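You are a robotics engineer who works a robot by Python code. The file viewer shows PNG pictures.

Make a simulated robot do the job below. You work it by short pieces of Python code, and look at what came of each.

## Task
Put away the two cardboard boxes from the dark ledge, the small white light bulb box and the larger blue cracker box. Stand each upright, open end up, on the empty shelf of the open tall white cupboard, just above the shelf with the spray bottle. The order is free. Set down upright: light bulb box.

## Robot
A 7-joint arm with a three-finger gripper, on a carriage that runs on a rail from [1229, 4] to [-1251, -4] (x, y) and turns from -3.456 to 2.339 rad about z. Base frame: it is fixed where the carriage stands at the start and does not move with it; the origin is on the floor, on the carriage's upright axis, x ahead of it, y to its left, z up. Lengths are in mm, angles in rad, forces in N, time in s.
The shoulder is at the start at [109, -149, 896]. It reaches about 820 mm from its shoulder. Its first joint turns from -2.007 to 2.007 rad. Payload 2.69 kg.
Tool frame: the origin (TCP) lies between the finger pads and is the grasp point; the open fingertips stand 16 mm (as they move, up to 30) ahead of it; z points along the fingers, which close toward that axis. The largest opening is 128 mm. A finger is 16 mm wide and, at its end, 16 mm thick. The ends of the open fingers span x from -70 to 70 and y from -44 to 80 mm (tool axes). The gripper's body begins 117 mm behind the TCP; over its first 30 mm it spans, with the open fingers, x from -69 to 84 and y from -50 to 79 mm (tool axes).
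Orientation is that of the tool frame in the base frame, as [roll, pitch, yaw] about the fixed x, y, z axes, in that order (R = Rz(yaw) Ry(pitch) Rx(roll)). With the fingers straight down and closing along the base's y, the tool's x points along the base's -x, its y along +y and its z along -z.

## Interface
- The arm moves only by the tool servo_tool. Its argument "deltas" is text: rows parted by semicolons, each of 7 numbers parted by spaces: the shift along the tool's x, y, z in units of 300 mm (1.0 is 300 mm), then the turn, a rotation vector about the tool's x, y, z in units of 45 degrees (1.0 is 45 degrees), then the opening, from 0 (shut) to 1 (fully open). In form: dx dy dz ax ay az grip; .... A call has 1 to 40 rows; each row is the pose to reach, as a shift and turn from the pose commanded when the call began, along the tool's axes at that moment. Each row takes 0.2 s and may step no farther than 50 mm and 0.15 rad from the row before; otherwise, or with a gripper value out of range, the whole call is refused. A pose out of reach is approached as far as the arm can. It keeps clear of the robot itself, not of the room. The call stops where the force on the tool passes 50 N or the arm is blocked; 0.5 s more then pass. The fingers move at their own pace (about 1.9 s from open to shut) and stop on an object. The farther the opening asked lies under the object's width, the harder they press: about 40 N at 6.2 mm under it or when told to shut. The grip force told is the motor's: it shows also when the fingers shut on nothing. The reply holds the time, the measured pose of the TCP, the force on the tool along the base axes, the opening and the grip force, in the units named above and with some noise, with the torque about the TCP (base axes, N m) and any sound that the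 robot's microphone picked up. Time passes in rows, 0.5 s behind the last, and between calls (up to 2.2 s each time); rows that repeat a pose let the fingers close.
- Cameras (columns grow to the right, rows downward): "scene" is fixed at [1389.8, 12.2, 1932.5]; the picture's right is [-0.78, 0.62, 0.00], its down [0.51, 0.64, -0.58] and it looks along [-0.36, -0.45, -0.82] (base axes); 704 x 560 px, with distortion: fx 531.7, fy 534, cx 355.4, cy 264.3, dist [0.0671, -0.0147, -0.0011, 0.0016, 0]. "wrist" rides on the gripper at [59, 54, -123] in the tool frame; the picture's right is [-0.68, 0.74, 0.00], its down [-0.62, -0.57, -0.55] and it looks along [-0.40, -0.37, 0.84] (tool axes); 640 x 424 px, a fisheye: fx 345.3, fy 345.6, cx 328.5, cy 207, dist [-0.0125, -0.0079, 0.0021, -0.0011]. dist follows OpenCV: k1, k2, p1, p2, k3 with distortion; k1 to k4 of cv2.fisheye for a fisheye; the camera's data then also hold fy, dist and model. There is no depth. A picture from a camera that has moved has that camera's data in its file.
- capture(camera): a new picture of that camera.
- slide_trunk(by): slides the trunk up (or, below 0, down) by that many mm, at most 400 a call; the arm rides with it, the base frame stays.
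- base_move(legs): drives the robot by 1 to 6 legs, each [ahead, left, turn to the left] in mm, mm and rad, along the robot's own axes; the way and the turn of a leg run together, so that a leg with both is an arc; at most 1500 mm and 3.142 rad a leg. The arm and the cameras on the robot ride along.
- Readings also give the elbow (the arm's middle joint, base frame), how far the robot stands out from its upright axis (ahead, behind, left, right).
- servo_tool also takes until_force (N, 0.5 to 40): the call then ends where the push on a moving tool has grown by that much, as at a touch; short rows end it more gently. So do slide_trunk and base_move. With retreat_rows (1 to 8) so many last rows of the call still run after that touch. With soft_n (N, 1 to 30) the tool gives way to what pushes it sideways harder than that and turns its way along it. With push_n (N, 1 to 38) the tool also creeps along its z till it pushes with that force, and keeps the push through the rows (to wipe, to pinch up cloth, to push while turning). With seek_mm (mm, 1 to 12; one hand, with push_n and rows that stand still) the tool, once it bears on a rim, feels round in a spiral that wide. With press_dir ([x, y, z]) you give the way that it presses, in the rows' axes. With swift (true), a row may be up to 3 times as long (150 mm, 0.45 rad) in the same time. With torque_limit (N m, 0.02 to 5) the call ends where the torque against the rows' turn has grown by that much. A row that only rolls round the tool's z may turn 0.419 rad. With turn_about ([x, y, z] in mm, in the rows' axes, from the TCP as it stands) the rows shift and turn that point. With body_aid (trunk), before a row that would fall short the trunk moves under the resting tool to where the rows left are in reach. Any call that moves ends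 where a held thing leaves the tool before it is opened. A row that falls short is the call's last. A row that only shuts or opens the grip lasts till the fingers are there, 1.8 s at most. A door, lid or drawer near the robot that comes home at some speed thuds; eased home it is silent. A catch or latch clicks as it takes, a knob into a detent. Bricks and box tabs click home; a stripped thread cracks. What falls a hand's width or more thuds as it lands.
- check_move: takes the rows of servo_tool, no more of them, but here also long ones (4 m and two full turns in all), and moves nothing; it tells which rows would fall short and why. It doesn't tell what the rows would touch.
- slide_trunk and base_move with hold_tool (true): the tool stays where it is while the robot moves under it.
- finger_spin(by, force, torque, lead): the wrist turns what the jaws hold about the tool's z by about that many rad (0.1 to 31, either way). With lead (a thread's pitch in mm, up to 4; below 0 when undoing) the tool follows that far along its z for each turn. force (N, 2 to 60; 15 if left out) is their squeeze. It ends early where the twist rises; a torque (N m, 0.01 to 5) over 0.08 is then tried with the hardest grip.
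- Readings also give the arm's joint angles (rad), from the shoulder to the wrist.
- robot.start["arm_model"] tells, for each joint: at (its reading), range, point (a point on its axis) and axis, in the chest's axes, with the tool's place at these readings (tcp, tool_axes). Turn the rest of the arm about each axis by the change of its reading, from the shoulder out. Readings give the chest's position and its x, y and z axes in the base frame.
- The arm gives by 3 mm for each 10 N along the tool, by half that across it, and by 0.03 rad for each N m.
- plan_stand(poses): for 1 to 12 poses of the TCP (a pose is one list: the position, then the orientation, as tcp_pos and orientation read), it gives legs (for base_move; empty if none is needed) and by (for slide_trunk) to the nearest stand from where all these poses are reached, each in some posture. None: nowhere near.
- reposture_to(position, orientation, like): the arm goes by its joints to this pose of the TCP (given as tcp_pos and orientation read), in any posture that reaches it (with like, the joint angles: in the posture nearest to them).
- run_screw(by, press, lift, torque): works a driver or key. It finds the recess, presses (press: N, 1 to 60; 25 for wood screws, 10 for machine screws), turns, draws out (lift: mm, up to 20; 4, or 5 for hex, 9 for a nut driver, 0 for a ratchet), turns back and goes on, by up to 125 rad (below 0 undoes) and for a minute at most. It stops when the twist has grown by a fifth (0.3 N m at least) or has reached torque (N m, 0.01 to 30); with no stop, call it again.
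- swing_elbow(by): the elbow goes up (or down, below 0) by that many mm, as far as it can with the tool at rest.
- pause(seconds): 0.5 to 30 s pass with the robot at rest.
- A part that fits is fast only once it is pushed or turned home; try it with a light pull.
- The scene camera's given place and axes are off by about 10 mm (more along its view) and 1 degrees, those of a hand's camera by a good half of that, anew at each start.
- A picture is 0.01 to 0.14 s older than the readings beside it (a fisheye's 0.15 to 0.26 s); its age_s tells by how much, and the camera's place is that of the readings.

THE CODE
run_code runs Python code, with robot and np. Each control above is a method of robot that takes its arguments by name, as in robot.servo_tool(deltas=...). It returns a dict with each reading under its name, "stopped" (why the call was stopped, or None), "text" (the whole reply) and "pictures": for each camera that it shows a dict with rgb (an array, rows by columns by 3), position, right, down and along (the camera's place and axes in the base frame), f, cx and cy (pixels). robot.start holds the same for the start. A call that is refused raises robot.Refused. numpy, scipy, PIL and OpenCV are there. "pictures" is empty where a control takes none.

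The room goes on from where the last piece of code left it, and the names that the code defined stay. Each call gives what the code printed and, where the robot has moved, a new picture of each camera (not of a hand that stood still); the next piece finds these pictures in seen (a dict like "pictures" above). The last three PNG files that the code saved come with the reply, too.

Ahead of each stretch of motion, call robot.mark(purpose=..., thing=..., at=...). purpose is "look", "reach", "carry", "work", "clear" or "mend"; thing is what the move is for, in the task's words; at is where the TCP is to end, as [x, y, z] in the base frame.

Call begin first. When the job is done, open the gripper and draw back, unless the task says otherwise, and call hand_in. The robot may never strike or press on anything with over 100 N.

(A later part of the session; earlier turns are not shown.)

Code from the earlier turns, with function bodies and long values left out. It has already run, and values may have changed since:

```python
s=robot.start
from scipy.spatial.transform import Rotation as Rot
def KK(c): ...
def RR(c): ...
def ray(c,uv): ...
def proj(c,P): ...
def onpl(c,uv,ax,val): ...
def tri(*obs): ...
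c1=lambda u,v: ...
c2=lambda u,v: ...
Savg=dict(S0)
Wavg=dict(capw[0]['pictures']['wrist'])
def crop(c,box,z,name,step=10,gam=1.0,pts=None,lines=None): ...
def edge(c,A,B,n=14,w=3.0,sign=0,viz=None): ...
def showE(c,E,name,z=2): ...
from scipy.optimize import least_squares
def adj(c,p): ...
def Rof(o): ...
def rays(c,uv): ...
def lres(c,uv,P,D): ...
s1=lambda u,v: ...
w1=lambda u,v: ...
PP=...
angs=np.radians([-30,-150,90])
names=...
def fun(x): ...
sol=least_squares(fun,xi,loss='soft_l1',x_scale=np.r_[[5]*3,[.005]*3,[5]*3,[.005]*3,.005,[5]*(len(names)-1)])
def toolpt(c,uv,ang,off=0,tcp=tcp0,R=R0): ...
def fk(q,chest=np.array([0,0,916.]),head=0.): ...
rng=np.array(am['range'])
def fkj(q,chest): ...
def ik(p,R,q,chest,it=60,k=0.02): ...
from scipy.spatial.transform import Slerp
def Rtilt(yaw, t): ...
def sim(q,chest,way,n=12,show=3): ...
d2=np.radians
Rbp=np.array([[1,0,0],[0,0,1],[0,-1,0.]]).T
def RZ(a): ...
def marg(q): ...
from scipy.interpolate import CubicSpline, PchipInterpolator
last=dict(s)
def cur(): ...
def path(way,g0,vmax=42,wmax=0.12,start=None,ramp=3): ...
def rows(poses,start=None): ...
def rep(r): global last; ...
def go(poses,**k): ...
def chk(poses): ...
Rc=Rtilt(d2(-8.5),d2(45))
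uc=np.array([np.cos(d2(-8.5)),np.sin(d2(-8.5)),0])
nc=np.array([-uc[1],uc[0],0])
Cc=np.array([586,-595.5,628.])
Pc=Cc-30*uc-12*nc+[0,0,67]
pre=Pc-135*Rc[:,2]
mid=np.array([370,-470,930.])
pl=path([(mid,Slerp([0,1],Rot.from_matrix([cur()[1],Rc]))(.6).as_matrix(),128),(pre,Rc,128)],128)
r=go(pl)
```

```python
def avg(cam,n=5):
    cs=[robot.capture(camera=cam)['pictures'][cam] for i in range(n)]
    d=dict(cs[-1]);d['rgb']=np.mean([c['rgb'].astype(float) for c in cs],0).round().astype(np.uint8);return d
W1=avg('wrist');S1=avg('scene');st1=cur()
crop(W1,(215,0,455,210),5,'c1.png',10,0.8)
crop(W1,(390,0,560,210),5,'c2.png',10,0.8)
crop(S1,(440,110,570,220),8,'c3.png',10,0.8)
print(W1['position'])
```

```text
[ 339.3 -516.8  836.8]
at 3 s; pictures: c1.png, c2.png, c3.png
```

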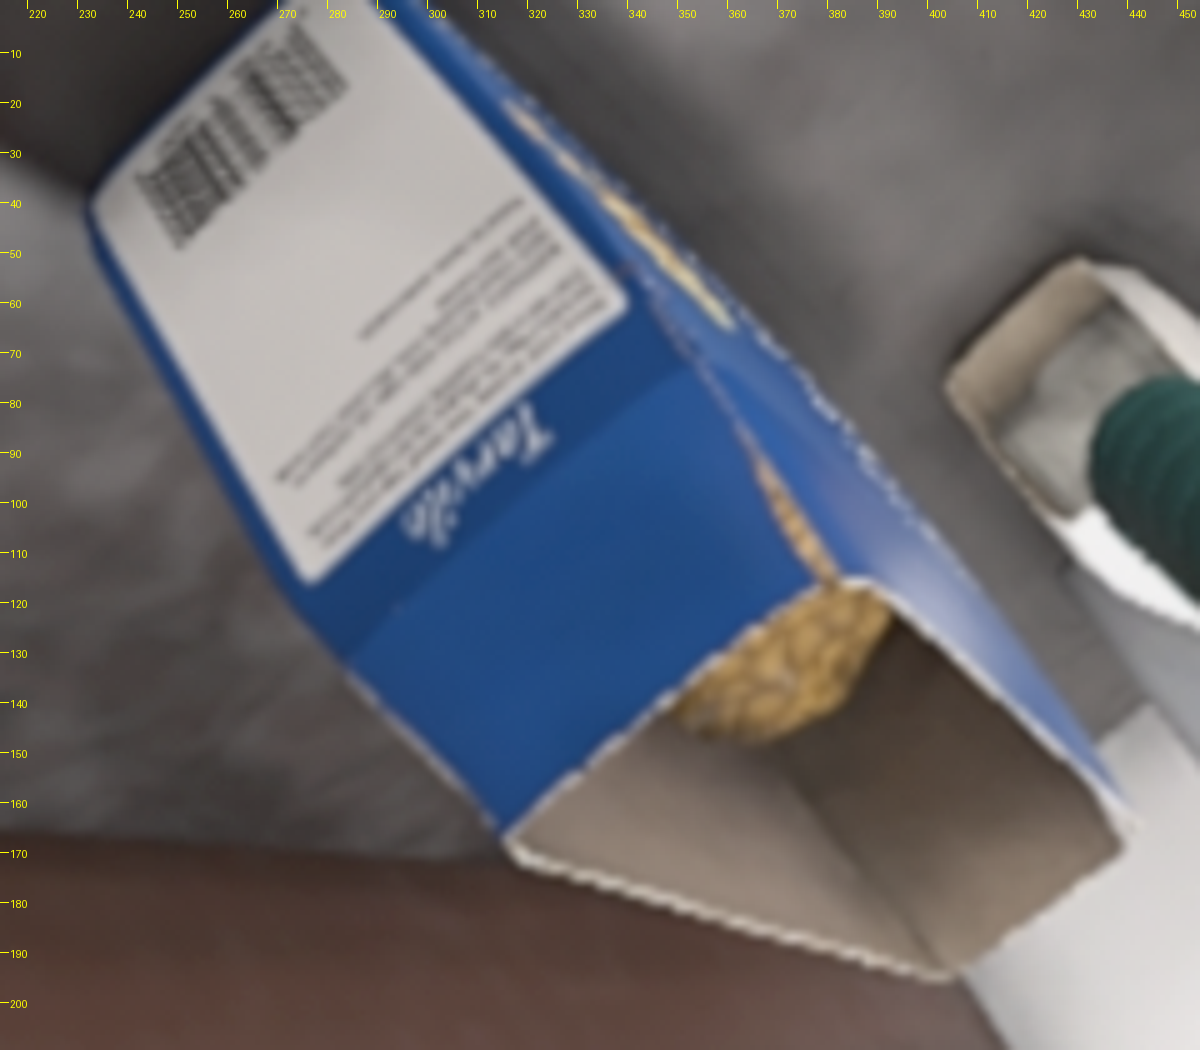

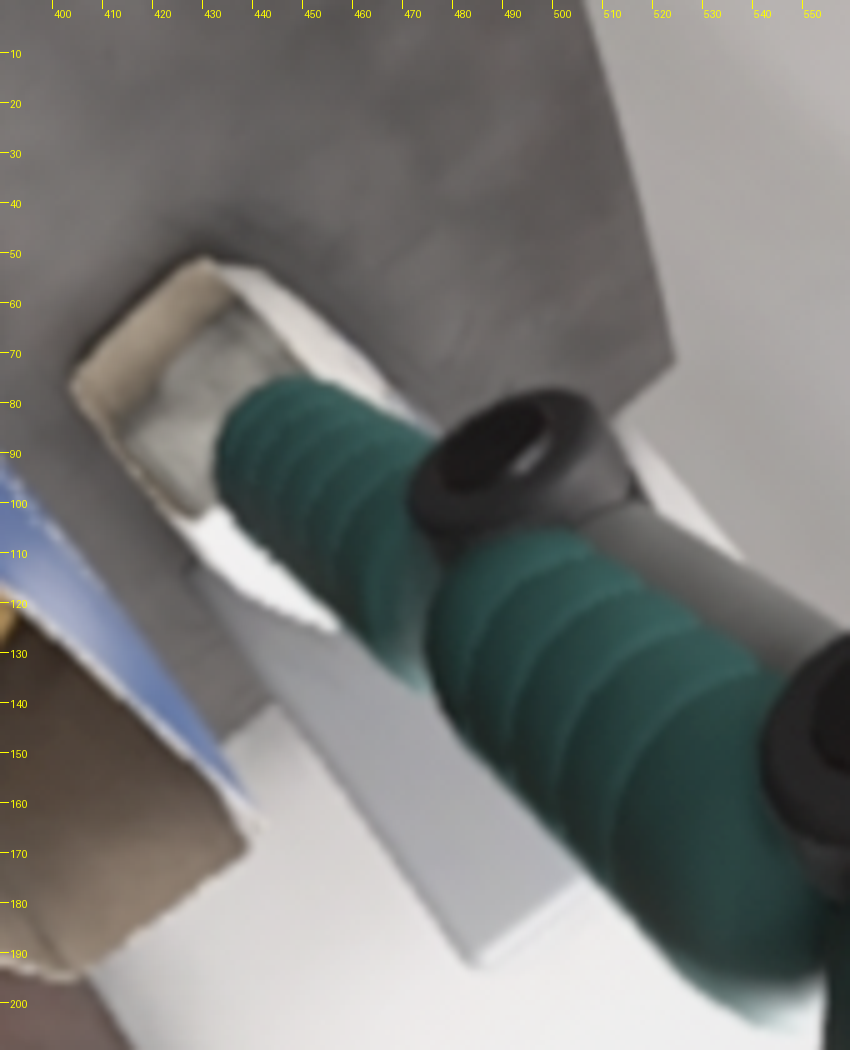

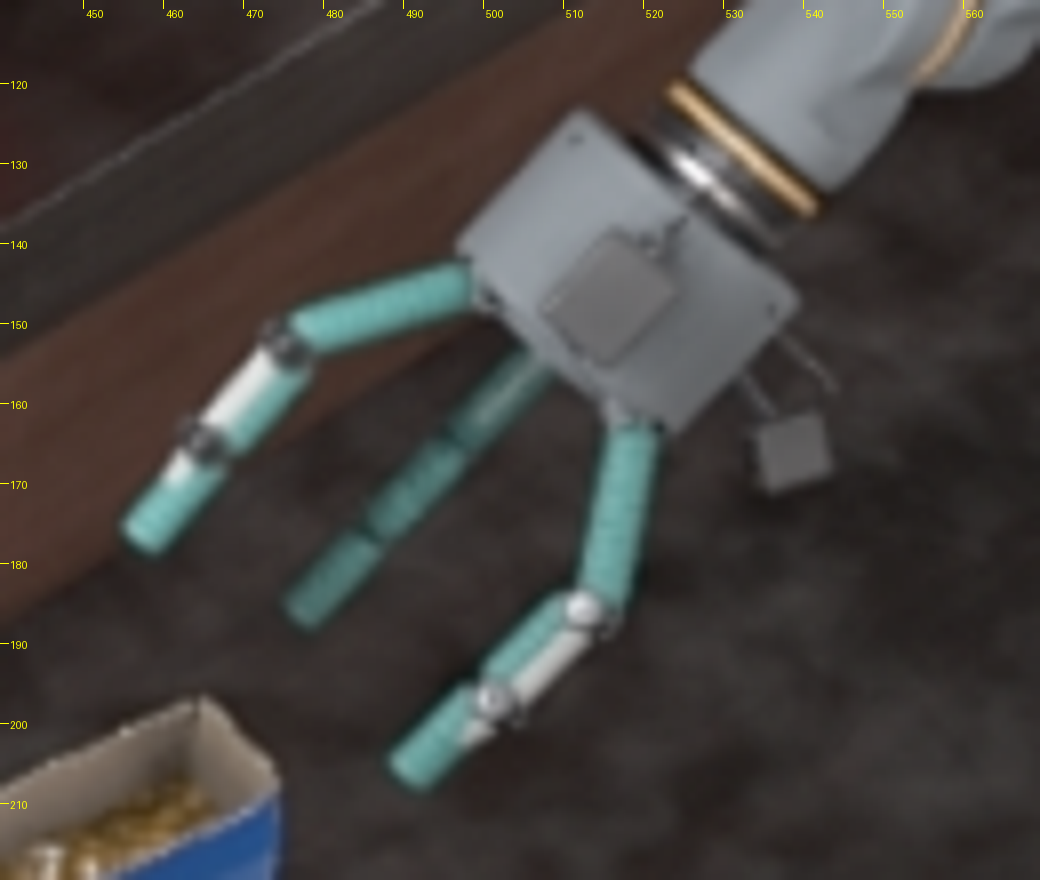

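```python
def adjw(c,p):  # correction in the camera's own axes
    R=RR(c);return adj(c,np.r_[R@p[:3],R@p[3:6]])
a1=lambda u,v:(215+(u+.5)/5-.5,(v+.5)/5-.5)
a2=lambda u,v:(390+(u+.5)/5-.5,(v+.5)/5-.5)
a3=lambda u,v:(440+(u+.5)/8-.5,110+(v+.5)/8-.5)
EW1={'ledgeB':edge(W1,(5,158),(300,171),20,5),'cupBack':edge(W1,(411,200),(500,350),12,4),'cupFront':edge(W1,(516,88),(536,109),4,3),'ledgeF':edge(W1,(507,4),(523,66),8,3)}
OB={k:[('S',a),('W0',b)] for k,(a,b) in PP.items()}
OB['cr tf-'].append(('W1',a1(850,580)));OB['cr tb-'].append(('W1',a1(512,850)));OB['cr tb+'].append(('W1',a1(955,975)))
OB['cr tf+']=[('S',s1(388,395)),('W1',a1(1130,835))]
OB['cr bb-']=[('W0',w1(100,163)),('W1',a1(83,200))]
OB['cr lab f']=[('W0',w1(258,300)),('W1',a1(630,303))];OB['cr lab b']=[('W0',w1(76,392)),('W1',a1(310,586))]
OB['cr fold f']=[('W0',w1(262,345)),('W1',a1(692,365))]
OB['b bfo'].append(('W1',a2(205,258)));OB['b bbo']=[('W0',w1(780,522)),('W1',a2(68,385))];OB['b tbo'].append(('W1',a2(190,525)))
OB['spk2'].append(('W1',a2(475,966)))
OB['ledge corner']=[('W0',(491.5,307.5)),('W1',a2(676,358))]
tipsS1=[a3(312,607),a3(147,530),a3(415,768)]
def cams(x): return {'S':adj(Savg,x[:6]),'W0':adjw(Wavg,x[6:12]),'W1':adjw(W1,x[6:12])}
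def fun2(x):
    C=cams(x);xx=x.copy();R=RR(Wavg);xx[6:9]=R@x[6:9];xx[9:12]=R@x[9:12]
    global PP
    keep=PP;PP={};r=list(fun(xx));PP=keep
    g=dict(zip(names,x[12:]));Q=RZ(g['yaw']);X,Y,Z=Q.T
    L=lambda c,E,P,D,w=1:r.extend(w*lres(c,E,Q@np.array(P,float),D)/0.5)
    L(C['W1'],EW1['ledgeB'],(0,g['yb'],g['zl']),X,.4);L(C['W1'],EW1['cupBack'],(g['xc'],g['yb'],0),Z,.4);L(C['W1'],EW1['cupFront'],(g['xc'],g['yc'],0),Z,.5);L(C['W1'],EW1['ledgeF'],(0,g['yl'],g['zl']),X,.5)
    for k,o in OB.items():
        P,_=tri(*[(C[c],uv) for c,uv in o])
        for c,uv in o:r.extend((proj(C[c],P)[0]-uv)/(1.5 if c=='W1' else .8))
    for a,uS in zip(angs,tipsS1):
        P=st1[0]+st1[1]@np.array([g['tr']*np.cos(a),g['tr']*np.sin(a),g['tz']]);r.extend((proj(C['S'],P)[0]-uS)/.7)
    return np.array(r)
xs=np.r_[[5]*3,[.005]*3,[5]*3,[.005]*3,.005,[5]*(len(names)-1)]
xi=sol.x.copy();xi[6:12]=0
sol2=least_squares(fun2,xi,loss='soft_l1',x_scale=xs)
sd=np.sqrt(np.diag(np.linalg.pinv(sol2.jac.T@sol2.jac)))
print('rms',np.sqrt(np.mean(sol2.fun**2)));print(sol2.x[:3],np.degrees(sol2.x[3:6]),sol2.x[6:9],np.degrees(sol2.x[9:12]))
print([(n,round(float(v),3),round(float(e),1)) for n,v,e in zip(names,sol2.x[12:],sd[12:])])
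C=cams(sol2.x);G=dict(zip(names,sol2.x[12:]))
for k,o in OB.items(): print(k,*tri(*[(C[c],uv) for c,uv in o]))
```

```text
rms 0.7973168863244838
[-5.3  3.  -6.6] [ 0.5 -0.5  0.2] [ 1.4  2.5 -1.3] [ 0.   0.5 -0. ]
[('yaw', 0.004, 0.0), ('zl', 631.21, 1.7), ('yl', -386.198, 1.4), ('yb', -751.62, 2.3), ('xc', 1037.5, 2.7), ('yc', -420.346, 2.1), ('ys', -427.817, 3.5), ('zt', 1203.068, 5.5), ('zu', 1560.632, 3.3), ('th', 17.9, 0.3), ('xl', 1546.711, 3.6), ('xr', 1055.456, 3.3), ('ysb', -778.487, 6.5), ('zw', 1168.638, 4.7), ('yw', -534.737, 3.7), ('thw', 52.488, 1.9), ('xw', 392.264, 6.3), ('ycab', -396.198, 8.1), ('zcab', 104.569, 36.2), ('rw', 121.002, 1.4), ('rz', 35.431, 14.7), ('tr', 72.024, 0.7), ('tz', 8.439, 1.6)]
cr tf- [ 502.  -555.8  760.1] [0.1, 0.2, 0.2]
cr tb- [ 493.9 -602.8  760.1] [0.1, 0.6, 0.5]
cr bf- [ 495.6 -550.2  634.8] [1.1, 1.1]
cr tb+ [ 666.4 -627.8  759.4] [1.5, 2.9, 2.7]
b tfo [ 700.6 -512.2  687.7] [0.3, 0.3]
b tbo [ 703.4 -555.8  687.6] [0.6, 1.0, 0.4]
b tfc [ 819.9 -496.2  692.3] [1.0, 1.0]
b bfo [ 699.5 -510.2  642. ] [0.4, 0.5, 0.6]
h1- [ 679.3 -368.8  594.8] [1.1, 1.1]
h1+ [ 849.4 -368.6  596.7] [0.2, 0.2]
h2- [ 138.4 -370.7  600.8] [0.9, 0.9]
h2+ [ 304.9 -368.8  594.8] [1.7, 1.7]
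spk1 [ 848.6 -493.4  788.7] [3.3, 3.3]
spk2 [ 848.7 -580.7  789.5] [0.3, 0.5, 0.6]
spk3 [ 926.4 -490.4  784.4] [0.1, 0.1]
gap [ 494.  -397.6   85.9] [0.4, 0.4]
cr tf+ [ 677.5 -580.9  758.3] [0.4, 0.4]
cr bb- [ 486.2 -604.5  635.8] [0.6, 0.6]
cr lab f [ 497.5 -554.7  716.9] [0.1, 0.1]
cr lab b [ 489.9 -606.3  716.5] [0.0, 0.0]
cr fold f [ 500.  -554.8  728.4] [0.9, 0.9]
b bbo [ 703.7 -556.3  640.1] [0.1, 0.1]
ledge corner [1025.1 -383.4  634.2] [0.1, 0.1]
at 3 s; pictures: none, as the robot has not moved
```

```python
yc_=d2(-8.3);Rc=Rtilt(yc_,d2(45));uc=np.array([np.cos(yc_),np.sin(yc_),0]);nc=np.array([-uc[1],uc[0],0])
Pc=np.array([493.5,-579.3,696.5])+62*uc-12.5*nc
print(Pc)
robot.mark(purpose='reach',thing='blue cracker box',at=Pc.round().tolist())
pl=path([(Pc-70*Rc[:,2],Rc,114),(Pc,Rc,104)],128,vmax=24,ramp=2)
pl+=[(Pc,Rc,86)]
r=go(pl)
```

```text
[ 553.  -600.6  696.5]
time_s: 6.7
tcp_pos: [553.1, -599.1, 697.3]
orientation: [3.139, 0.787, 2.994]
force: [-0.2, -0.5, 0.4]
wrist_torque: [-0.04, -0.08, -0.02]
opening: 87.3
gripper_force: 4.9
joint angles: [1.257, -0.218, 1.157, 1.018, 0.817, 0.813, -1.836]
elbow: [247.5, -389.1, 997.8]
joints allow a turn about the tool's z of: [4.887, -1.571]
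trunk travel left (down, up): [-533.0, 457.0]
robot x, y, heading: [1.8, 0.2, 0.001]
stands out: [1439.0, 1462.0, 242.0, 642.0]
chest position: [0.1, 0.3, 916.0]
chest axes: [[1.0, 0.0, 0.0], [0.0, 1.0, 0.0], [0.0, 0.0, 1.0]]
at 7 s; pictures: scene, wrist
```

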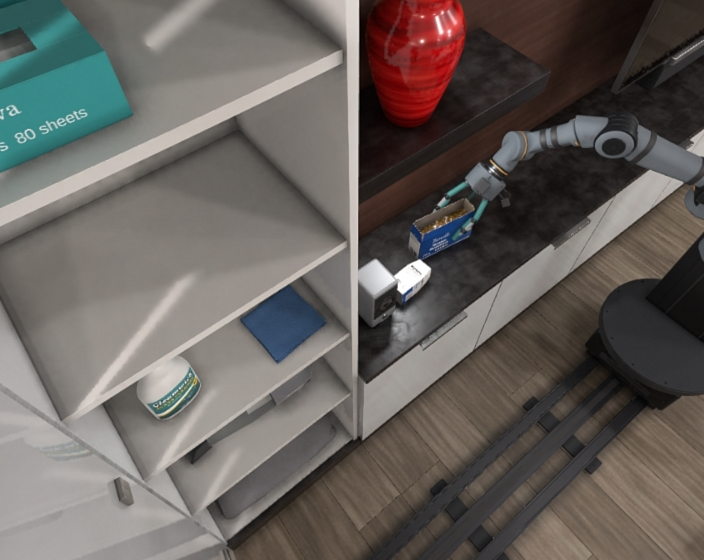

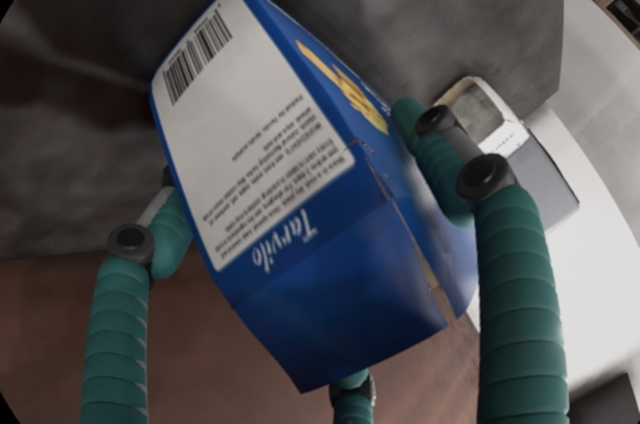

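```python
W2=avg('wrist');S2=avg('scene');st2=cur()
crop(W2,(100,0,600,424),2,'c1.png',20,0.7)
crop(S2,(395,160,525,280),8,'c2.png',10,0.8)
W2c=adjw(W2,sol2.x[6:12])
for k,uv in {'cr lab f':(356,163),'cr lab b':(218,270),'cr fold f':(390,200)}.items():
    P=tri(*[(C[c],u) for c,u in OB[k]])[0];print(k,proj(W2c,P),uv,tri((W2c,uv),*[(C[c],u) for c,u in OB[k]]))
```

```text
cr lab f [[345.  159.1]] (356, 163) (array([ 496. , -553.4,  719.2]), [1.1, 0.2, 1.3])
cr lab b [[210.2 269.5]] (218, 270) (array([ 490.3, -605.8,  717.1]), [1.6, 0.7, 0.9])
cr fold f [[376.4 200.6]] (390, 200) (array([ 498.8, -553.3,  730.1]), [1.6, 1.2, 1.4])
at 7 s; pictures: c1.png, c2.png
```

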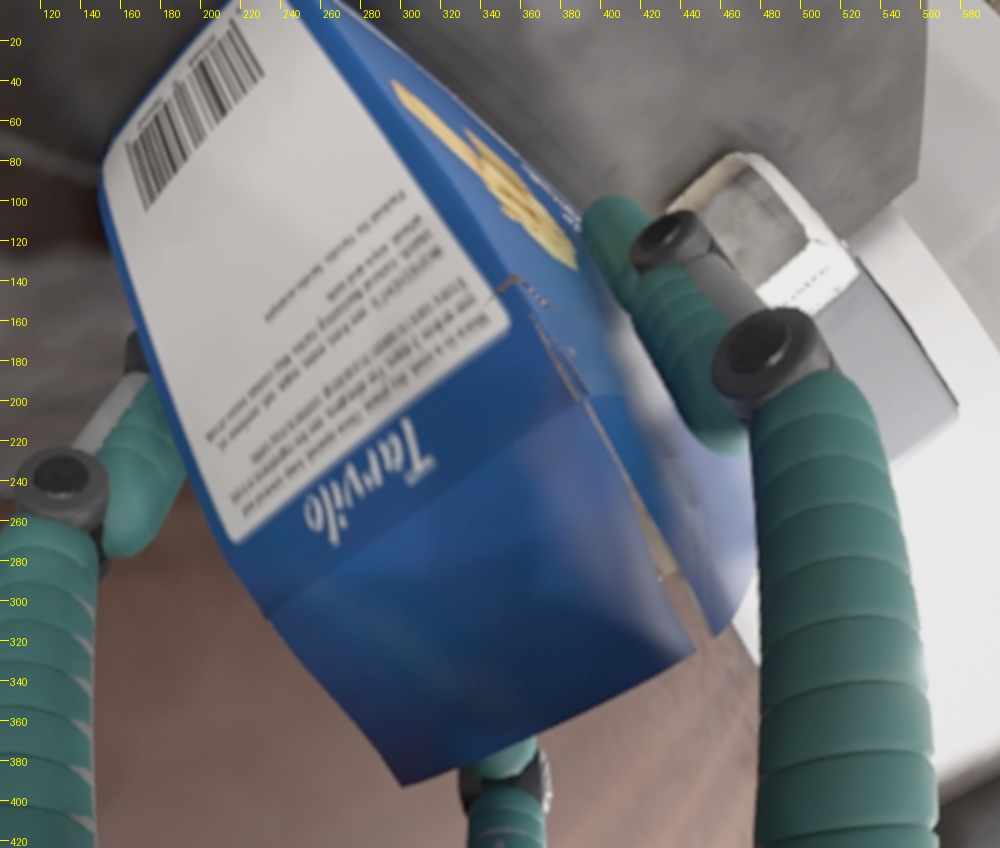

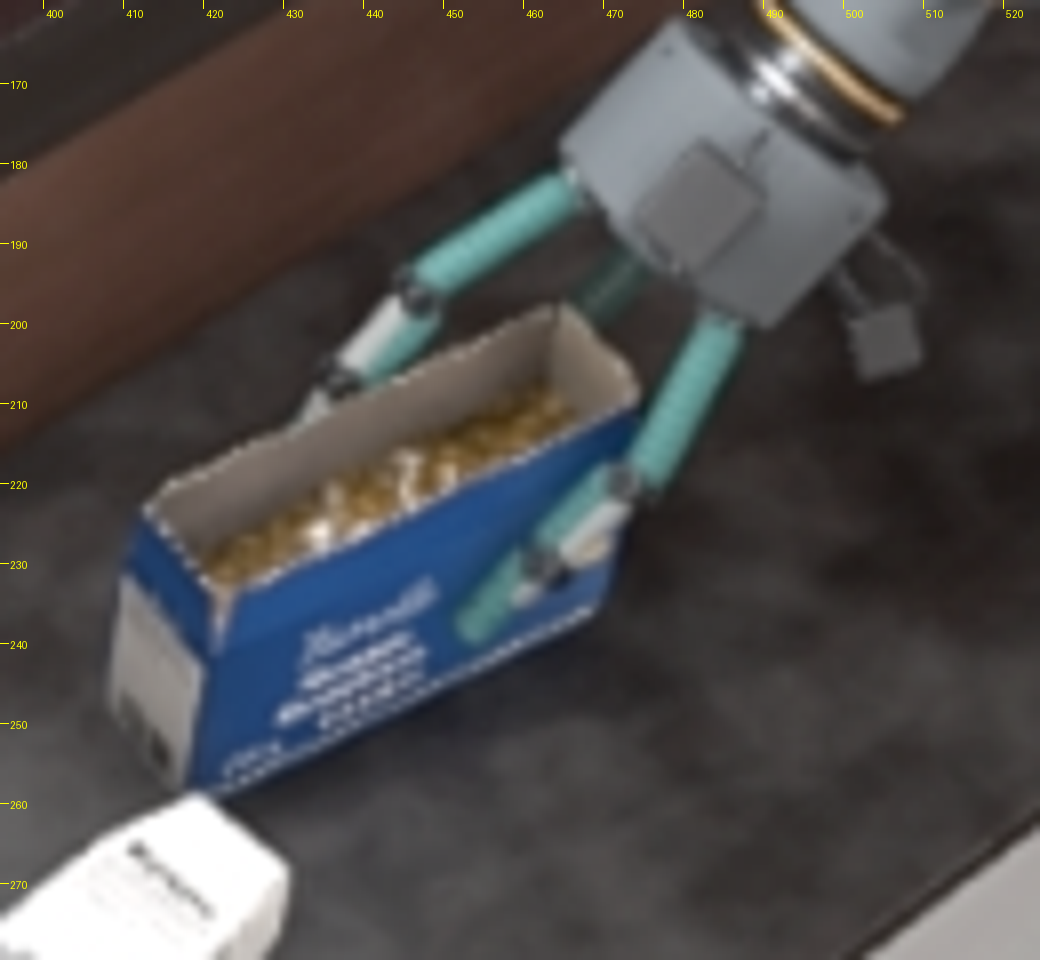

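```python
def grip(g,n=2): return rep(robot.servo_tool(deltas='; '.join(['0 0 0 0 0 0 %.5f'%(g/128)]*n)))
r=grip(82.7)
```

```text
time_s: 7.5
tcp_pos: [553.1, -599.0, 697.5]
orientation: [3.137, 0.787, 2.994]
force: [-0.5, -0.1, 1.6]
mean force: [-0.11, 0.38, 0.1]
wrist_torque: [0.04, -0.03, -0.03]
opening: 86.5
gripper_force: 18.7
joint angles: [1.257, -0.218, 1.157, 1.018, 0.817, 0.815, -1.836]
elbow: [247.5, -389.1, 997.8]
joints allow a turn about the tool's z of: [4.887, -1.571]
trunk travel left (down, up): [-533.0, 457.0]
robot x, y, heading: [1.8, 0.2, 0.001]
stands out: [1439.0, 1462.0, 242.0, 642.0]
chest position: [0.1, 0.3, 916.0]
chest axes: [[1.0, 0.0, 0.0001], [0.0, 1.0, -0.0001], [-0.0001, 0.0001, 1.0]]
at 8 s; pictures: scene, wrist
```

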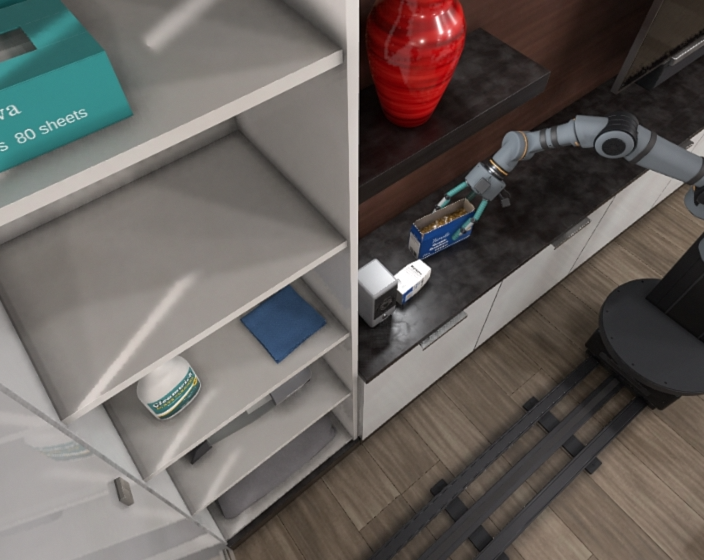

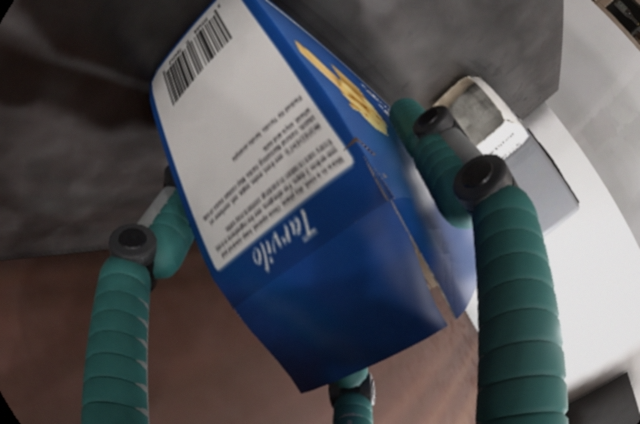

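```python
GC=82.7
Rp=Rtilt(d2(-90),d2(45))
way=[(Pc+[-3,3,60],Rc,GC),([552,-530,860],Rc,GC),([555,-400,985],Rtilt(d2(-28),d2(45)),GC),([535,-250,1000],Rp,GC)]
pl=path(way,GC,vmax=38,wmax=.11,start=(Pc,Rc))
print(len(pl),robot.check_move(deltas=rows(pl,(Pc,Rc)))['text'])
q=last['joint angles']
for p,R,g in pl:
    q,e,er,pts=ik(p,R,q,np.array([0,0,916.]));u=np.cross(R[:,1],[0,0,1])
    print(p,'far',(p+125*u)[:2],'tilt %.1f'%np.degrees(np.arcsin(-R[2,2])),np.array2string(q,precision=2),pts[3].round(),pts[5].round())
```

```text
23 every row is in reach
[ 552.4 -600.5  705.8] far [ 676.1 -618.6] tilt 45.0 [ 1.25 -0.21  1.14  1.01  0.79  0.83 -1.82] [ 248. -387. 1003.] [ 356. -572.  904.]
[ 551.2 -599.9  724.5] far [ 674.9 -617.9] tilt 45.0 [ 1.25 -0.21  1.1   1.03  0.76  0.85 -1.79] [ 246. -384. 1015.] [ 355. -571.  922.]
[ 550.1 -598.   752.4] far [ 673.8 -616. ] tilt 45.0 [ 1.24 -0.2   1.04  1.04  0.7   0.88 -1.74] [ 243. -378. 1032.] [ 354. -569.  950.]
[ 550.3 -587.3  787.9] far [ 674.  -605.3] tilt 45.0 [ 1.24 -0.2   0.94  1.09  0.66  0.91 -1.69] [ 240. -365. 1058.] [ 354. -559.  986.]
[ 551.  -565.9  818.4] far [ 674.7 -583.9] tilt 45.0 [ 1.24 -0.22  0.82  1.2   0.66  0.89 -1.66] [ 236. -346. 1087.] [ 355. -537. 1016.]
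[ 551.7 -541.3  846.6] far [ 675.4 -559.4] tilt 45.0 [ 1.23 -0.24  0.7   1.31  0.65  0.88 -1.62] [ 231. -325. 1112.] [ 356. -513. 1045.]
[ 552.3 -517.5  875.4] far [ 675.9 -536.4] tilt 45.0 [ 1.21 -0.26  0.59  1.39  0.62  0.87 -1.55] [ 225. -302. 1134.] [ 357. -488. 1073.]
[ 553.  -493.5  904.1] far [ 675.8 -517.1] tilt 45.0 [ 1.18 -0.26  0.47  1.48  0.58  0.84 -1.43] [ 219. -274. 1156.] [ 359. -456. 1102.]
[ 553.7 -468.6  931.9] far [ 674.8 -499.6] tilt 45.0 [ 1.12 -0.25  0.35  1.56  0.51  0.79 -1.27] [ 213. -242. 1174.] [ 362. -420. 1130.]
[ 554.4 -442.2  958.3] far [ 672.6 -482.8] tilt 45.0 [ 1.03 -0.21  0.23  1.63  0.39  0.75 -1.04] [ 208. -207. 1188.] [ 367. -378. 1156.]
[ 554.9 -413.4  980. ] far [ 668.3 -466. ] tilt 45.0 [ 0.89 -0.13  0.11  1.7   0.22  0.72 -0.76] [ 206. -167. 1198.] [ 375. -330. 1178.]
[ 554.9 -387.4  986.9] far [ 661.9 -452. ] tilt 45.0 [ 0.73 -0.01  0.02  1.78  0.05  0.67 -0.48] [ 208. -131. 1202.] [ 385. -285. 1185.]
[ 554.3 -364.1  990.2] far [ 653.7 -439.9] tilt 45.0 [ 0.55  0.13 -0.04  1.83 -0.14  0.66 -0.22] [ 213.  -97. 1204.] [ 397. -244. 1188.]
[ 553.1 -343.2  992.8] far [ 643.8 -429.2] tilt 45.0 [ 0.36  0.29 -0.06  1.84 -0.32  0.68  0.03] [ 221.  -66. 1205.] [ 409. -207. 1191.]
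[ 551.5 -324.4  994.9] far [ 632.3 -419.7] tilt 45.0 [ 0.18  0.42 -0.06  1.83 -0.51  0.73  0.26] [ 230.  -39. 1205.] [ 423. -173. 1193.]
[ 549.6 -307.7  996.6] far [ 619.6 -411.2] tilt 45.0 [ 0.04  0.51 -0.03  1.8  -0.68  0.81  0.47] [ 238.  -20. 1204.] [ 439. -144. 1194.]
[ 547.4 -293.   997.8] far [ 605.8 -403.5] tilt 45.0 [-0.07  0.57  0.    1.75 -0.83  0.92  0.64] [ 248.   -6. 1203.] [ 455. -118. 1196.]
[ 544.9 -280.3  998.7] far [ 591.1 -396.4] tilt 45.0 [-0.15  0.59  0.04  1.7  -0.95  1.04  0.77] [ 258.    4. 1201.] [ 472.  -96. 1197.]
[ 542.3 -269.4  999.4] far [ 575.7 -389.9] tilt 45.0 [-0.21  0.59  0.09  1.63 -1.05  1.18  0.86] [ 271.   10. 1199.] [ 489.  -79. 1197.]
[ 539.5 -260.4  999.8] far [ 559.7 -383.7] tilt 45.0 [-0.25  0.59  0.15  1.56 -1.13  1.33  0.93] [ 285.   13. 1195.] [ 507.  -65. 1198.]
[ 537.3 -254.7  999.9] far [ 547.4 -379.3] tilt 45.0 [-0.27  0.58  0.19  1.5  -1.18  1.43  0.96] [ 297.   14. 1191.] [ 521.  -57. 1198.]
[ 535.8 -251.5 1000. ] far [ 539.1 -376.4] tilt 45.0 [-0.28  0.57  0.22  1.45 -1.22  1.51  0.98] [ 305.   15. 1188.] [ 530.  -53. 1198.]
[ 535. -250. 1000.] far [ 535. -375.] tilt 45.0 [-0.28  0.57  0.24  1.43 -1.23  1.54  0.98] [ 309.   15. 1187.] [ 535.  -52. 1198.]
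at 8 s; pictures: scene, wrist
```

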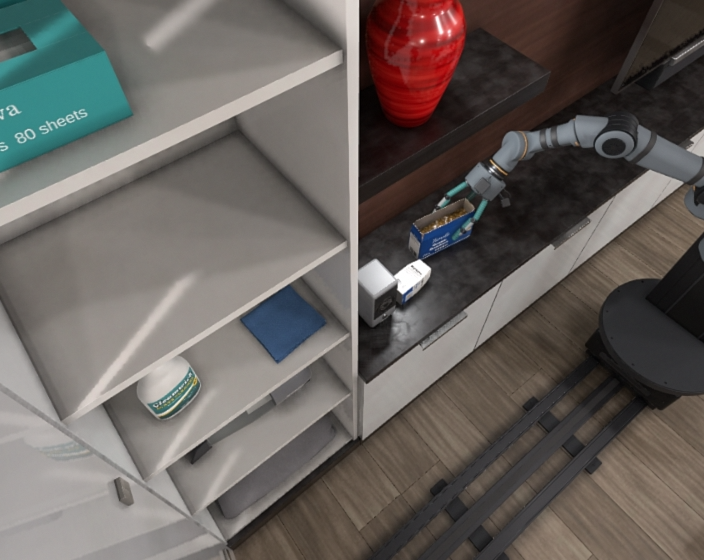

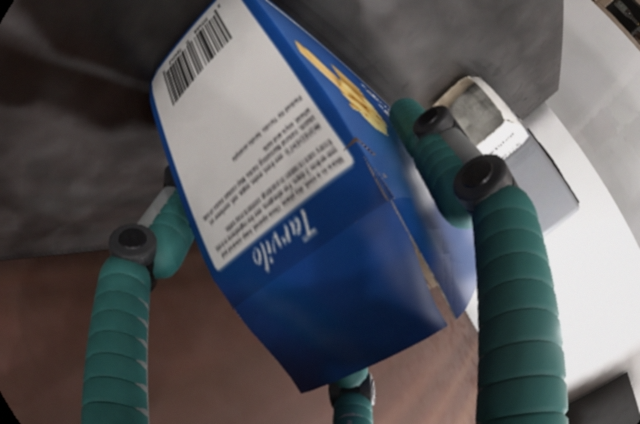

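```python
way=[(Pc+[-3,6,55],Rc,GC),([548,-490,830],Rc,GC),([552,-385,975],Rtilt(d2(-28),d2(45)),GC),([540,-250,1000],Rp,GC)]
pl=path(way,GC,vmax=38,wmax=.11,start=(Pc,Rc))
robot.mark(purpose='carry',thing='blue cracker box',at=[1340,-535,1268])
r=rep(robot.servo_tool(deltas=rows(pl,(Pc,Rc))))
```

```text
time_s: 12.4
tcp_pos: [539.0, -246.2, 1000.6]
orientation: [3.14, 0.785, 1.565]
force: [0.3, 0.5, -2.9]
wrist_torque: [0.06, 0.04, -0.01]
opening: 85.9
gripper_force: 17.4
joint angles: [-0.284, 0.56, 0.26, 1.403, -1.244, 1.567, 0.983]
elbow: [314.9, 15.8, 1183.7]
joints allow a turn about the tool's z of: [2.793, -4.014]
trunk travel left (down, up): [-533.0, 457.0]
robot x, y, heading: [1.8, 0.2, 0.001]
stands out: [1439.0, 1462.0, 242.0, 305.0]
chest position: [0.3, 0.3, 916.2]
chest axes: [[1.0, 0.0, -0.0003], [0.0, 1.0, 0.0], [0.0003, 0.0, 1.0]]
at 12 s; pictures: scene, wrist
```

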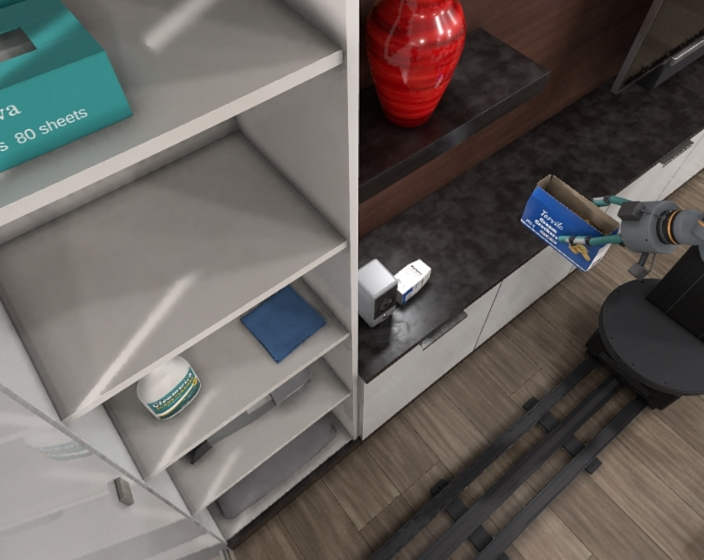

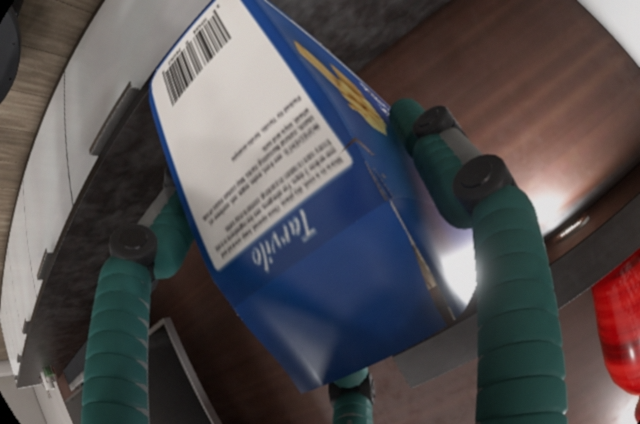

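```python
W3=avg('wrist');S3=avg('scene');st3=cur()
robot.mark(purpose='carry',thing='blue cracker box',at=[1340,-535,1268])
r=rep(robot.slide_trunk(by=345))
W4=avg('wrist');S4=avg('scene');st4=cur()
if not r['stopped']:
    r=rep(robot.base_move(legs=[[790,0,0]]))
```

```text
time_s: 17.2
tcp_pos: [539.7, -248.3, 1345.0]
orientation: [-3.141, 0.785, 1.566]
force: [-0.3, 0.9, -2.9]
wrist_torque: [0.07, 0.02, 0.0]
opening: 85.9
gripper_force: 17.9
joint angles: [-0.281, 0.555, 0.258, 1.407, -1.243, 1.566, 0.981]
elbow: [316.8, 15.7, 1531.0]
trunk travel left (down, up): [-878.0, 112.0]
robot x, y, heading: [1.8, 0.2, 0.001]
stands out: [1439.0, 1462.0, 242.0, 305.0]
chest position: [0.5, 0.2, 1260.6]
chest axes: [[1.0, 0.0, -0.0001], [0.0, 1.0, 0.0001], [0.0001, -0.0001, 1.0]]
time_s: 21.5
tcp_pos: [1318.8, -245.3, 1346.7]
orientation: [3.139, 0.786, 1.566]
force: [-1.5, -0.7, -2.1]
wrist_torque: [0.08, 0.03, 0.01]
opening: 85.9
gripper_force: 17.4
joint angles: [-0.281, 0.557, 0.253, 1.41, -1.241, 1.562, 0.983]
elbow: [1093.3, 18.7, 1529.0]
trunk travel left (down, up): [-878.0, 112.0]
robot x, y, heading: [778.8, 6.5, 0.002]
stands out: [659.0, 2242.0, 242.0, 305.0]
chest position: [779.1, 2.0, 1260.4]
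chest axes: [[1.0, 0.0016, 0.001], [-0.0016, 1.0, 0.0001], [-0.001, -0.0001, 1.0]]
at 21 s; pictures: scene, wrist
```

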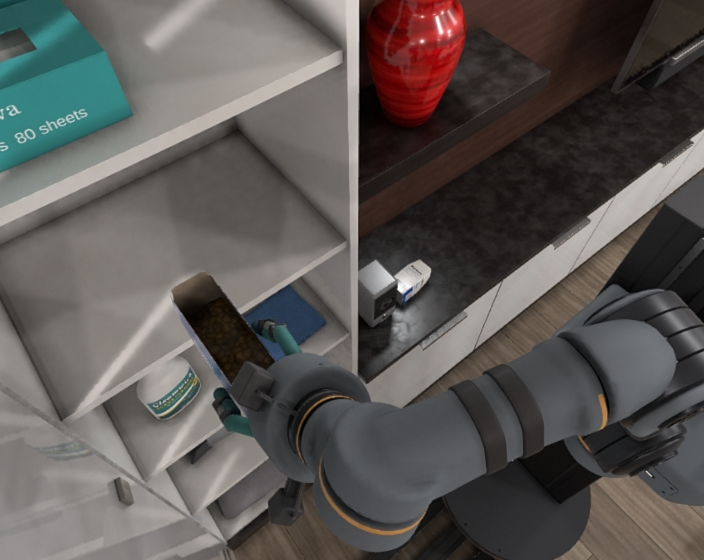

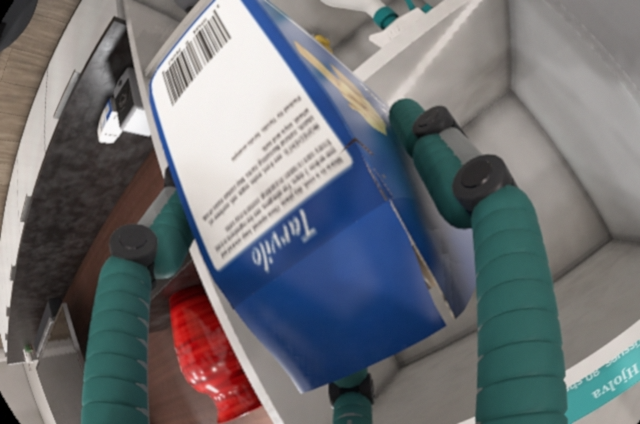

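```python
W5=avg('wrist');S5=avg('scene');st5=cur()
W5c=adjw(W5,sol2.x[6:12]);S5c=adj(S5,sol2.x[:6])
def cupl(G):
    Q=RZ(G['yaw']);f=lambda *p:Q@np.array(p,float);L=[]
    for z in (G['zt'],G['zt']-18,G['zu'],G['zu']-18):L.append((f(G['xr'],G['ys'],z),f(G['xl'],G['ys'],z)))
    for z in (G['zt'],G['zu']-18):
        L+=[(f(G['xr'],G['ysb'],z),f(G['xl'],G['ysb'],z)),(f(G['xl'],G['ys'],z),f(G['xl'],G['ysb'],z)),(f(G['xr'],G['ys'],z),f(G['xr'],G['ysb'],z))]
    L+=[(f(G['xl'],G['ysb'],G['zt']),f(G['xl'],G['ysb'],G['zu'])),(f(G['xc'],G['yc'],600),f(G['xc'],G['yc'],1700))]
    return L
crop(W5c,(0,0,640,424),2,'c1.png',20,1,lines=cupl(G))
crop(W5c,(330,0,640,424),3,'c2.png',20,1)
crop(W5c,(70,50,170,170),8,'c3.png',10,1)
```

```text
at 21 s; pictures: c1.png, c2.png, c3.png
```

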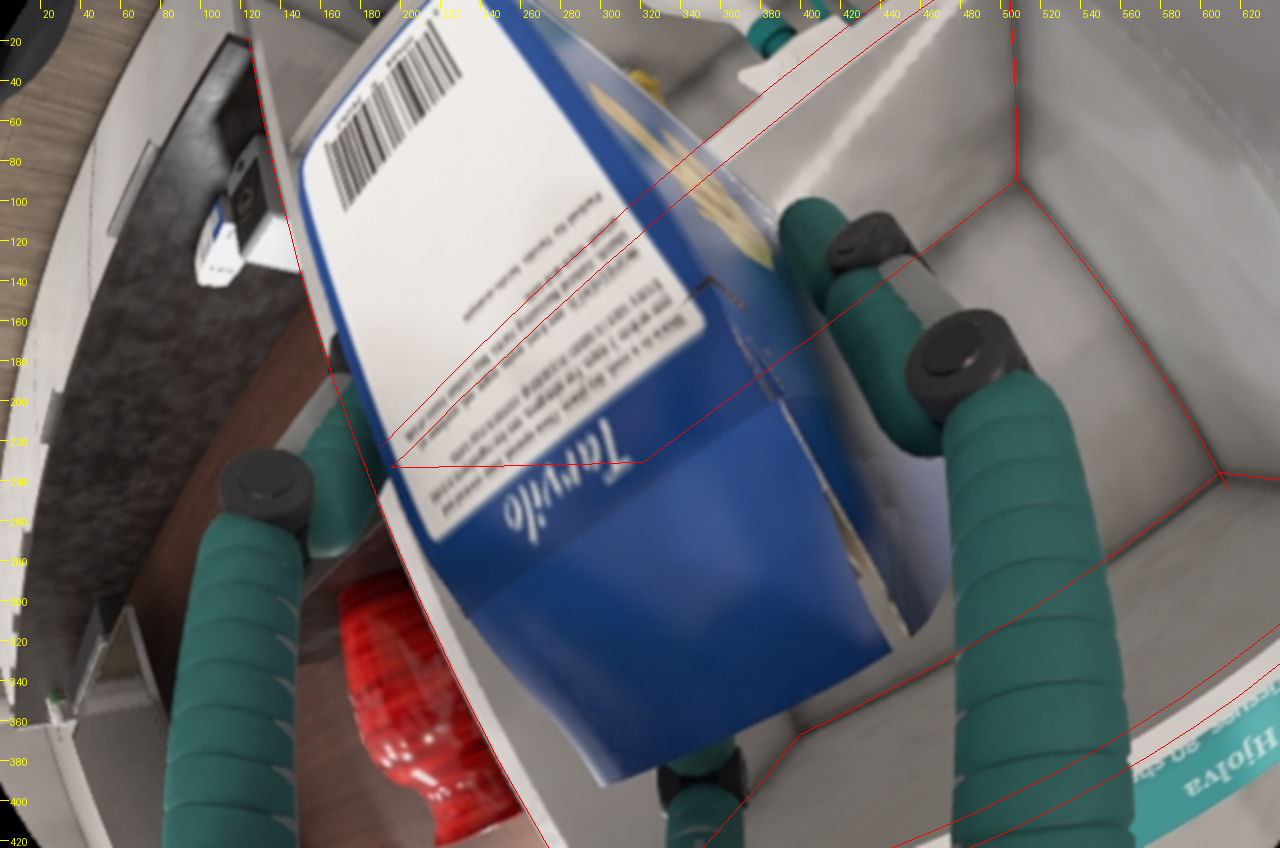

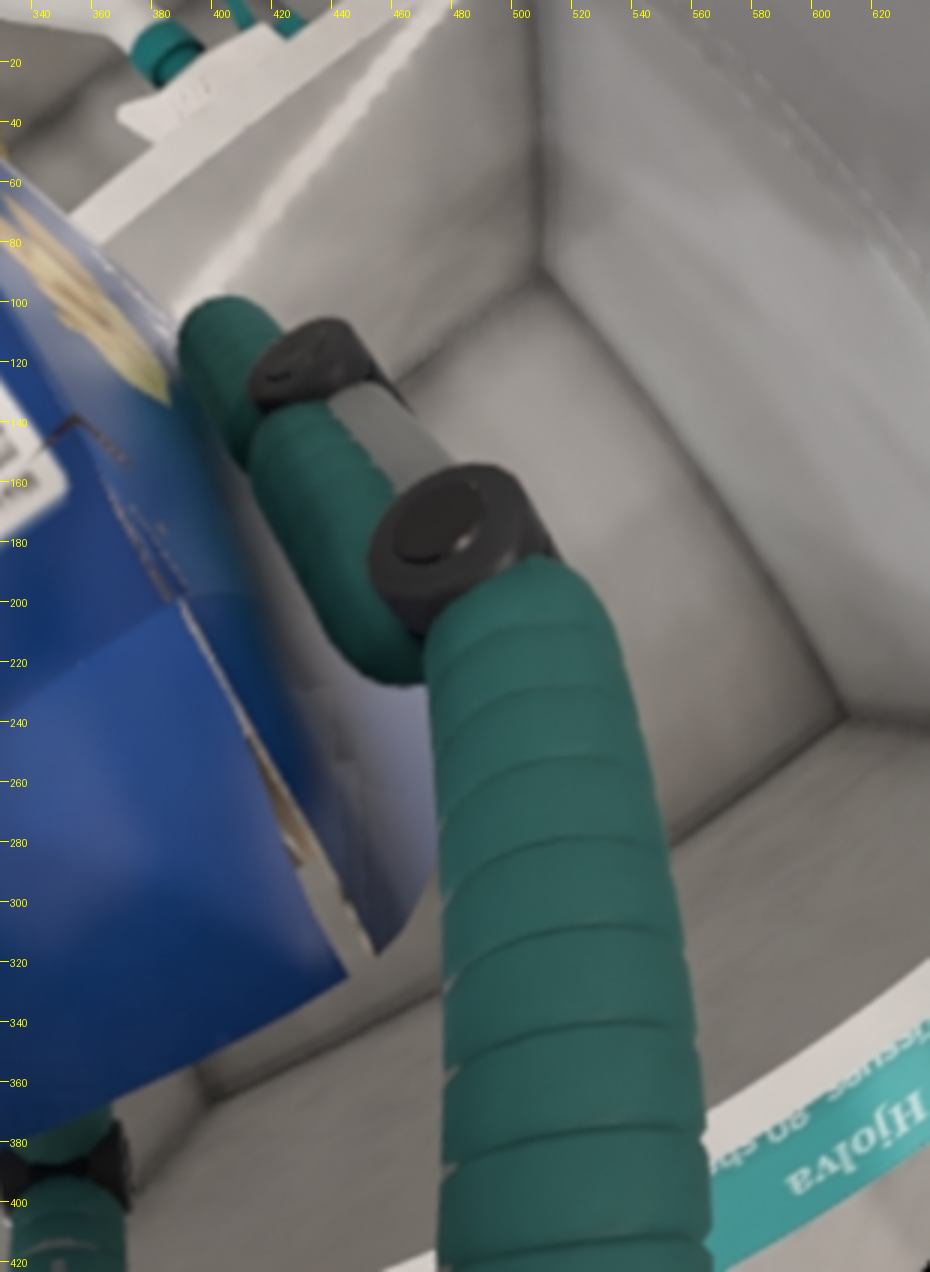

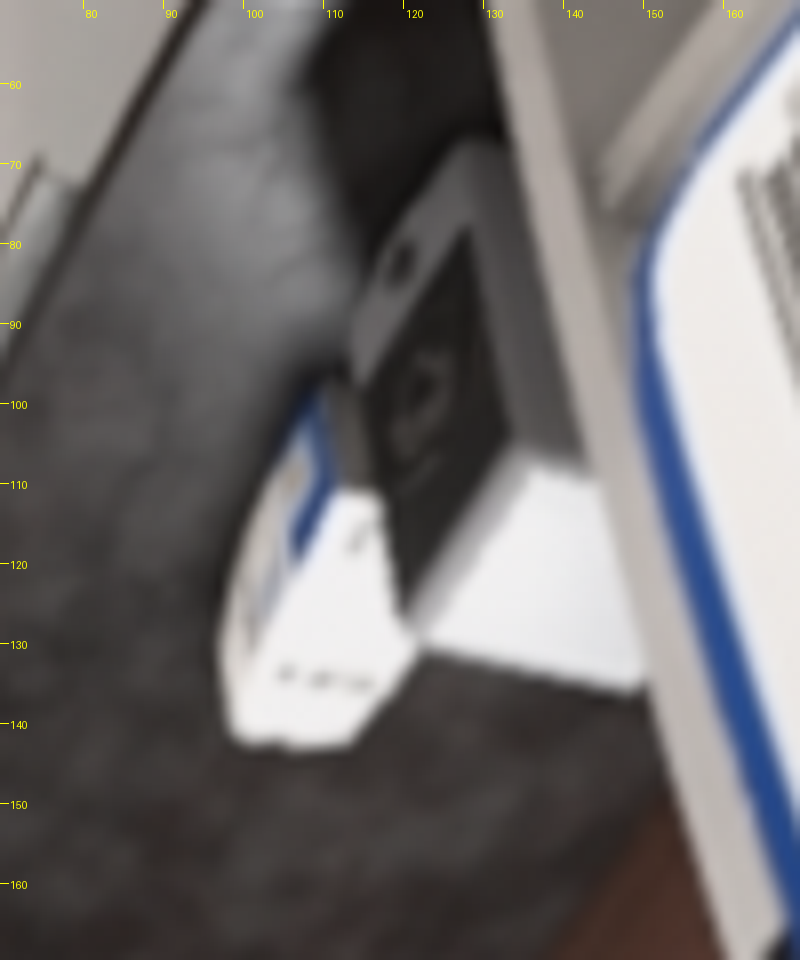

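```python
Pp=np.array([1345,-535,1270.])
pl=path([([1335,-400,1322],Rp,GC),([1344,-515,1300],Rp,GC),(Pp+[0,0,12],Rp,GC)],GC,vmax=36)
chk(pl)
robot.mark(purpose='carry',thing='blue cracker box',at=Pp.tolist())
r=go(pl)
```

```text
12 rows; every row is in reach
time_s: 24.4
tcp_pos: [1345.9, -532.4, 1279.8]
orientation: [3.138, 0.785, 1.571]
force: [-0.7, 1.0, -1.8]
wrist_torque: [0.08, 0.02, -0.03]
opening: 85.9
gripper_force: 18.1
joint angles: [0.298, 0.391, 0.778, 0.784, -1.018, 1.309, 0.67]
elbow: [1166.3, -189.4, 1443.1]
joints allow a turn about the tool's z of: [2.618, -3.665]
trunk travel left (down, up): [-878.0, 112.0]
robot x, y, heading: [779.3, 6.5, 0.002]
stands out: [658.0, 2242.0, 242.0, 594.0]
chest position: [781.5, 3.0, 1261.3]
chest axes: [[1.0, 0.0016, -0.0001], [-0.0016, 1.0, 0.0], [0.0001, 0.0, 1.0]]
at 24 s; pictures: scene, wrist
```

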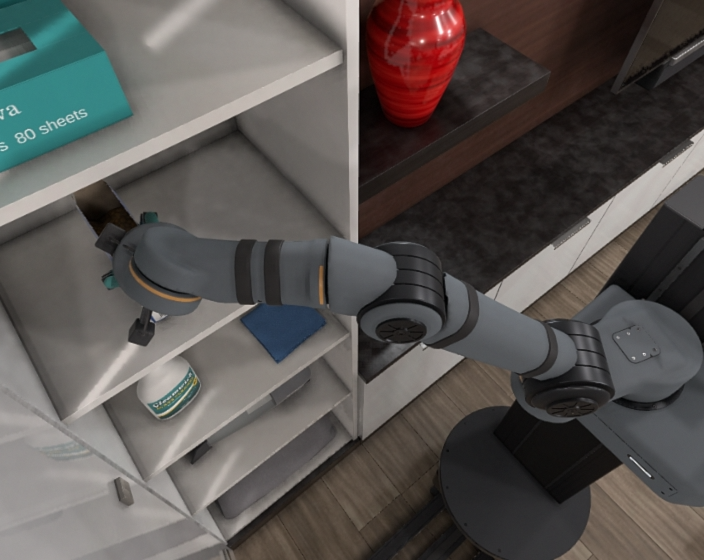

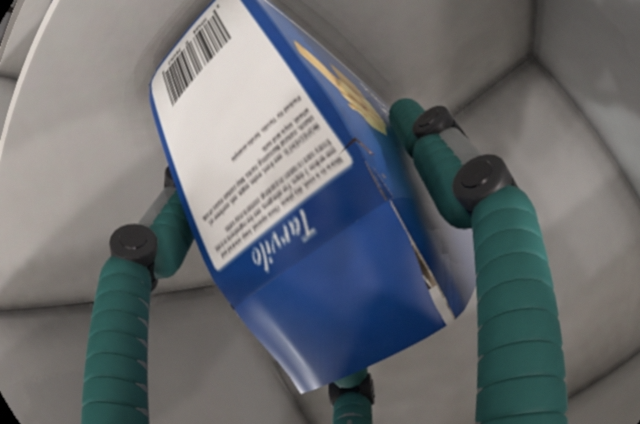

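```python
P,R=cur()
pl=[(P+[0,0,-2.0*i],R,GC) for i in range(1,11)]
r=go(pl,until_force=3.0)
```

```text
time_s: 26.4
tcp_pos: [1347.6, -534.1, 1270.5]
orientation: [3.139, 0.786, 1.57]
force: [0.0, -1.2, -1.3]
wrist_torque: [-0.03, -0.01, -0.01]
opening: 85.9
gripper_force: 17.4
joint angles: [0.278, 0.419, 0.782, 0.819, -1.016, 1.264, 0.709]
elbow: [1166.1, -185.5, 1439.2]
joints allow a turn about the tool's z of: [2.618, -3.84]
trunk travel left (down, up): [-878.0, 112.0]
robot x, y, heading: [779.3, 6.5, 0.002]
stands out: [658.0, 2242.0, 242.0, 595.0]
chest position: [781.5, 2.9, 1261.2]
chest axes: [[1.0, 0.0015, -0.0001], [-0.0015, 1.0, 0.0001], [0.0001, -0.0001, 1.0]]
stopped in row 8: the force on the tool changed by as much as was asked; the commanded pose now lies on the row's line, as far along as the tool got
at 26 s; pictures: scene, wrist
```

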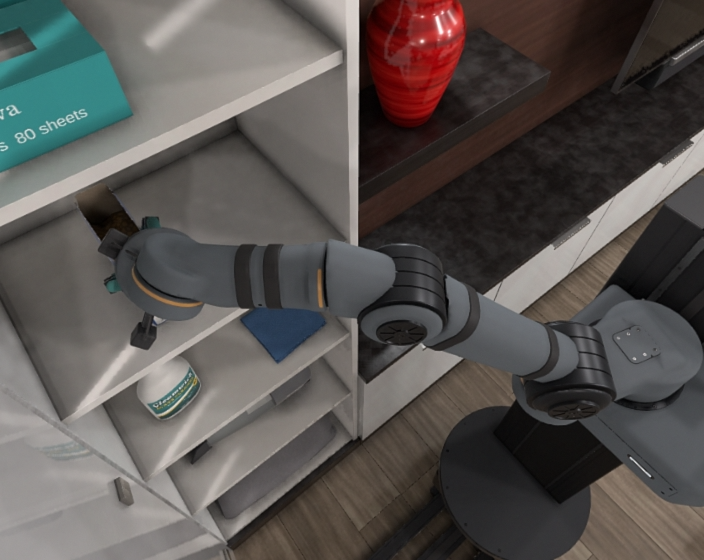

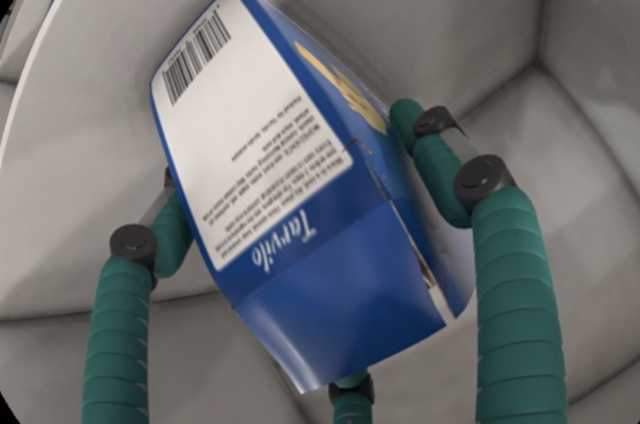

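```python
W2c=adjw(W2,sol2.x[6:12]);S3c=adj(S3,sol2.x[:6]);S4c=adj(S4,sol2.x[:6])
crop(W2c,(420,60,550,180),8,'c1.png',10,1.3)
crop(S3c,(385,250,445,315),16,'c2.png',10,2.0)
crop(S5c,(385,250,445,315),16,'c3.png',10,1.0)
```

```text
at 26 s; pictures: c1.png, c2.png, c3.png
```

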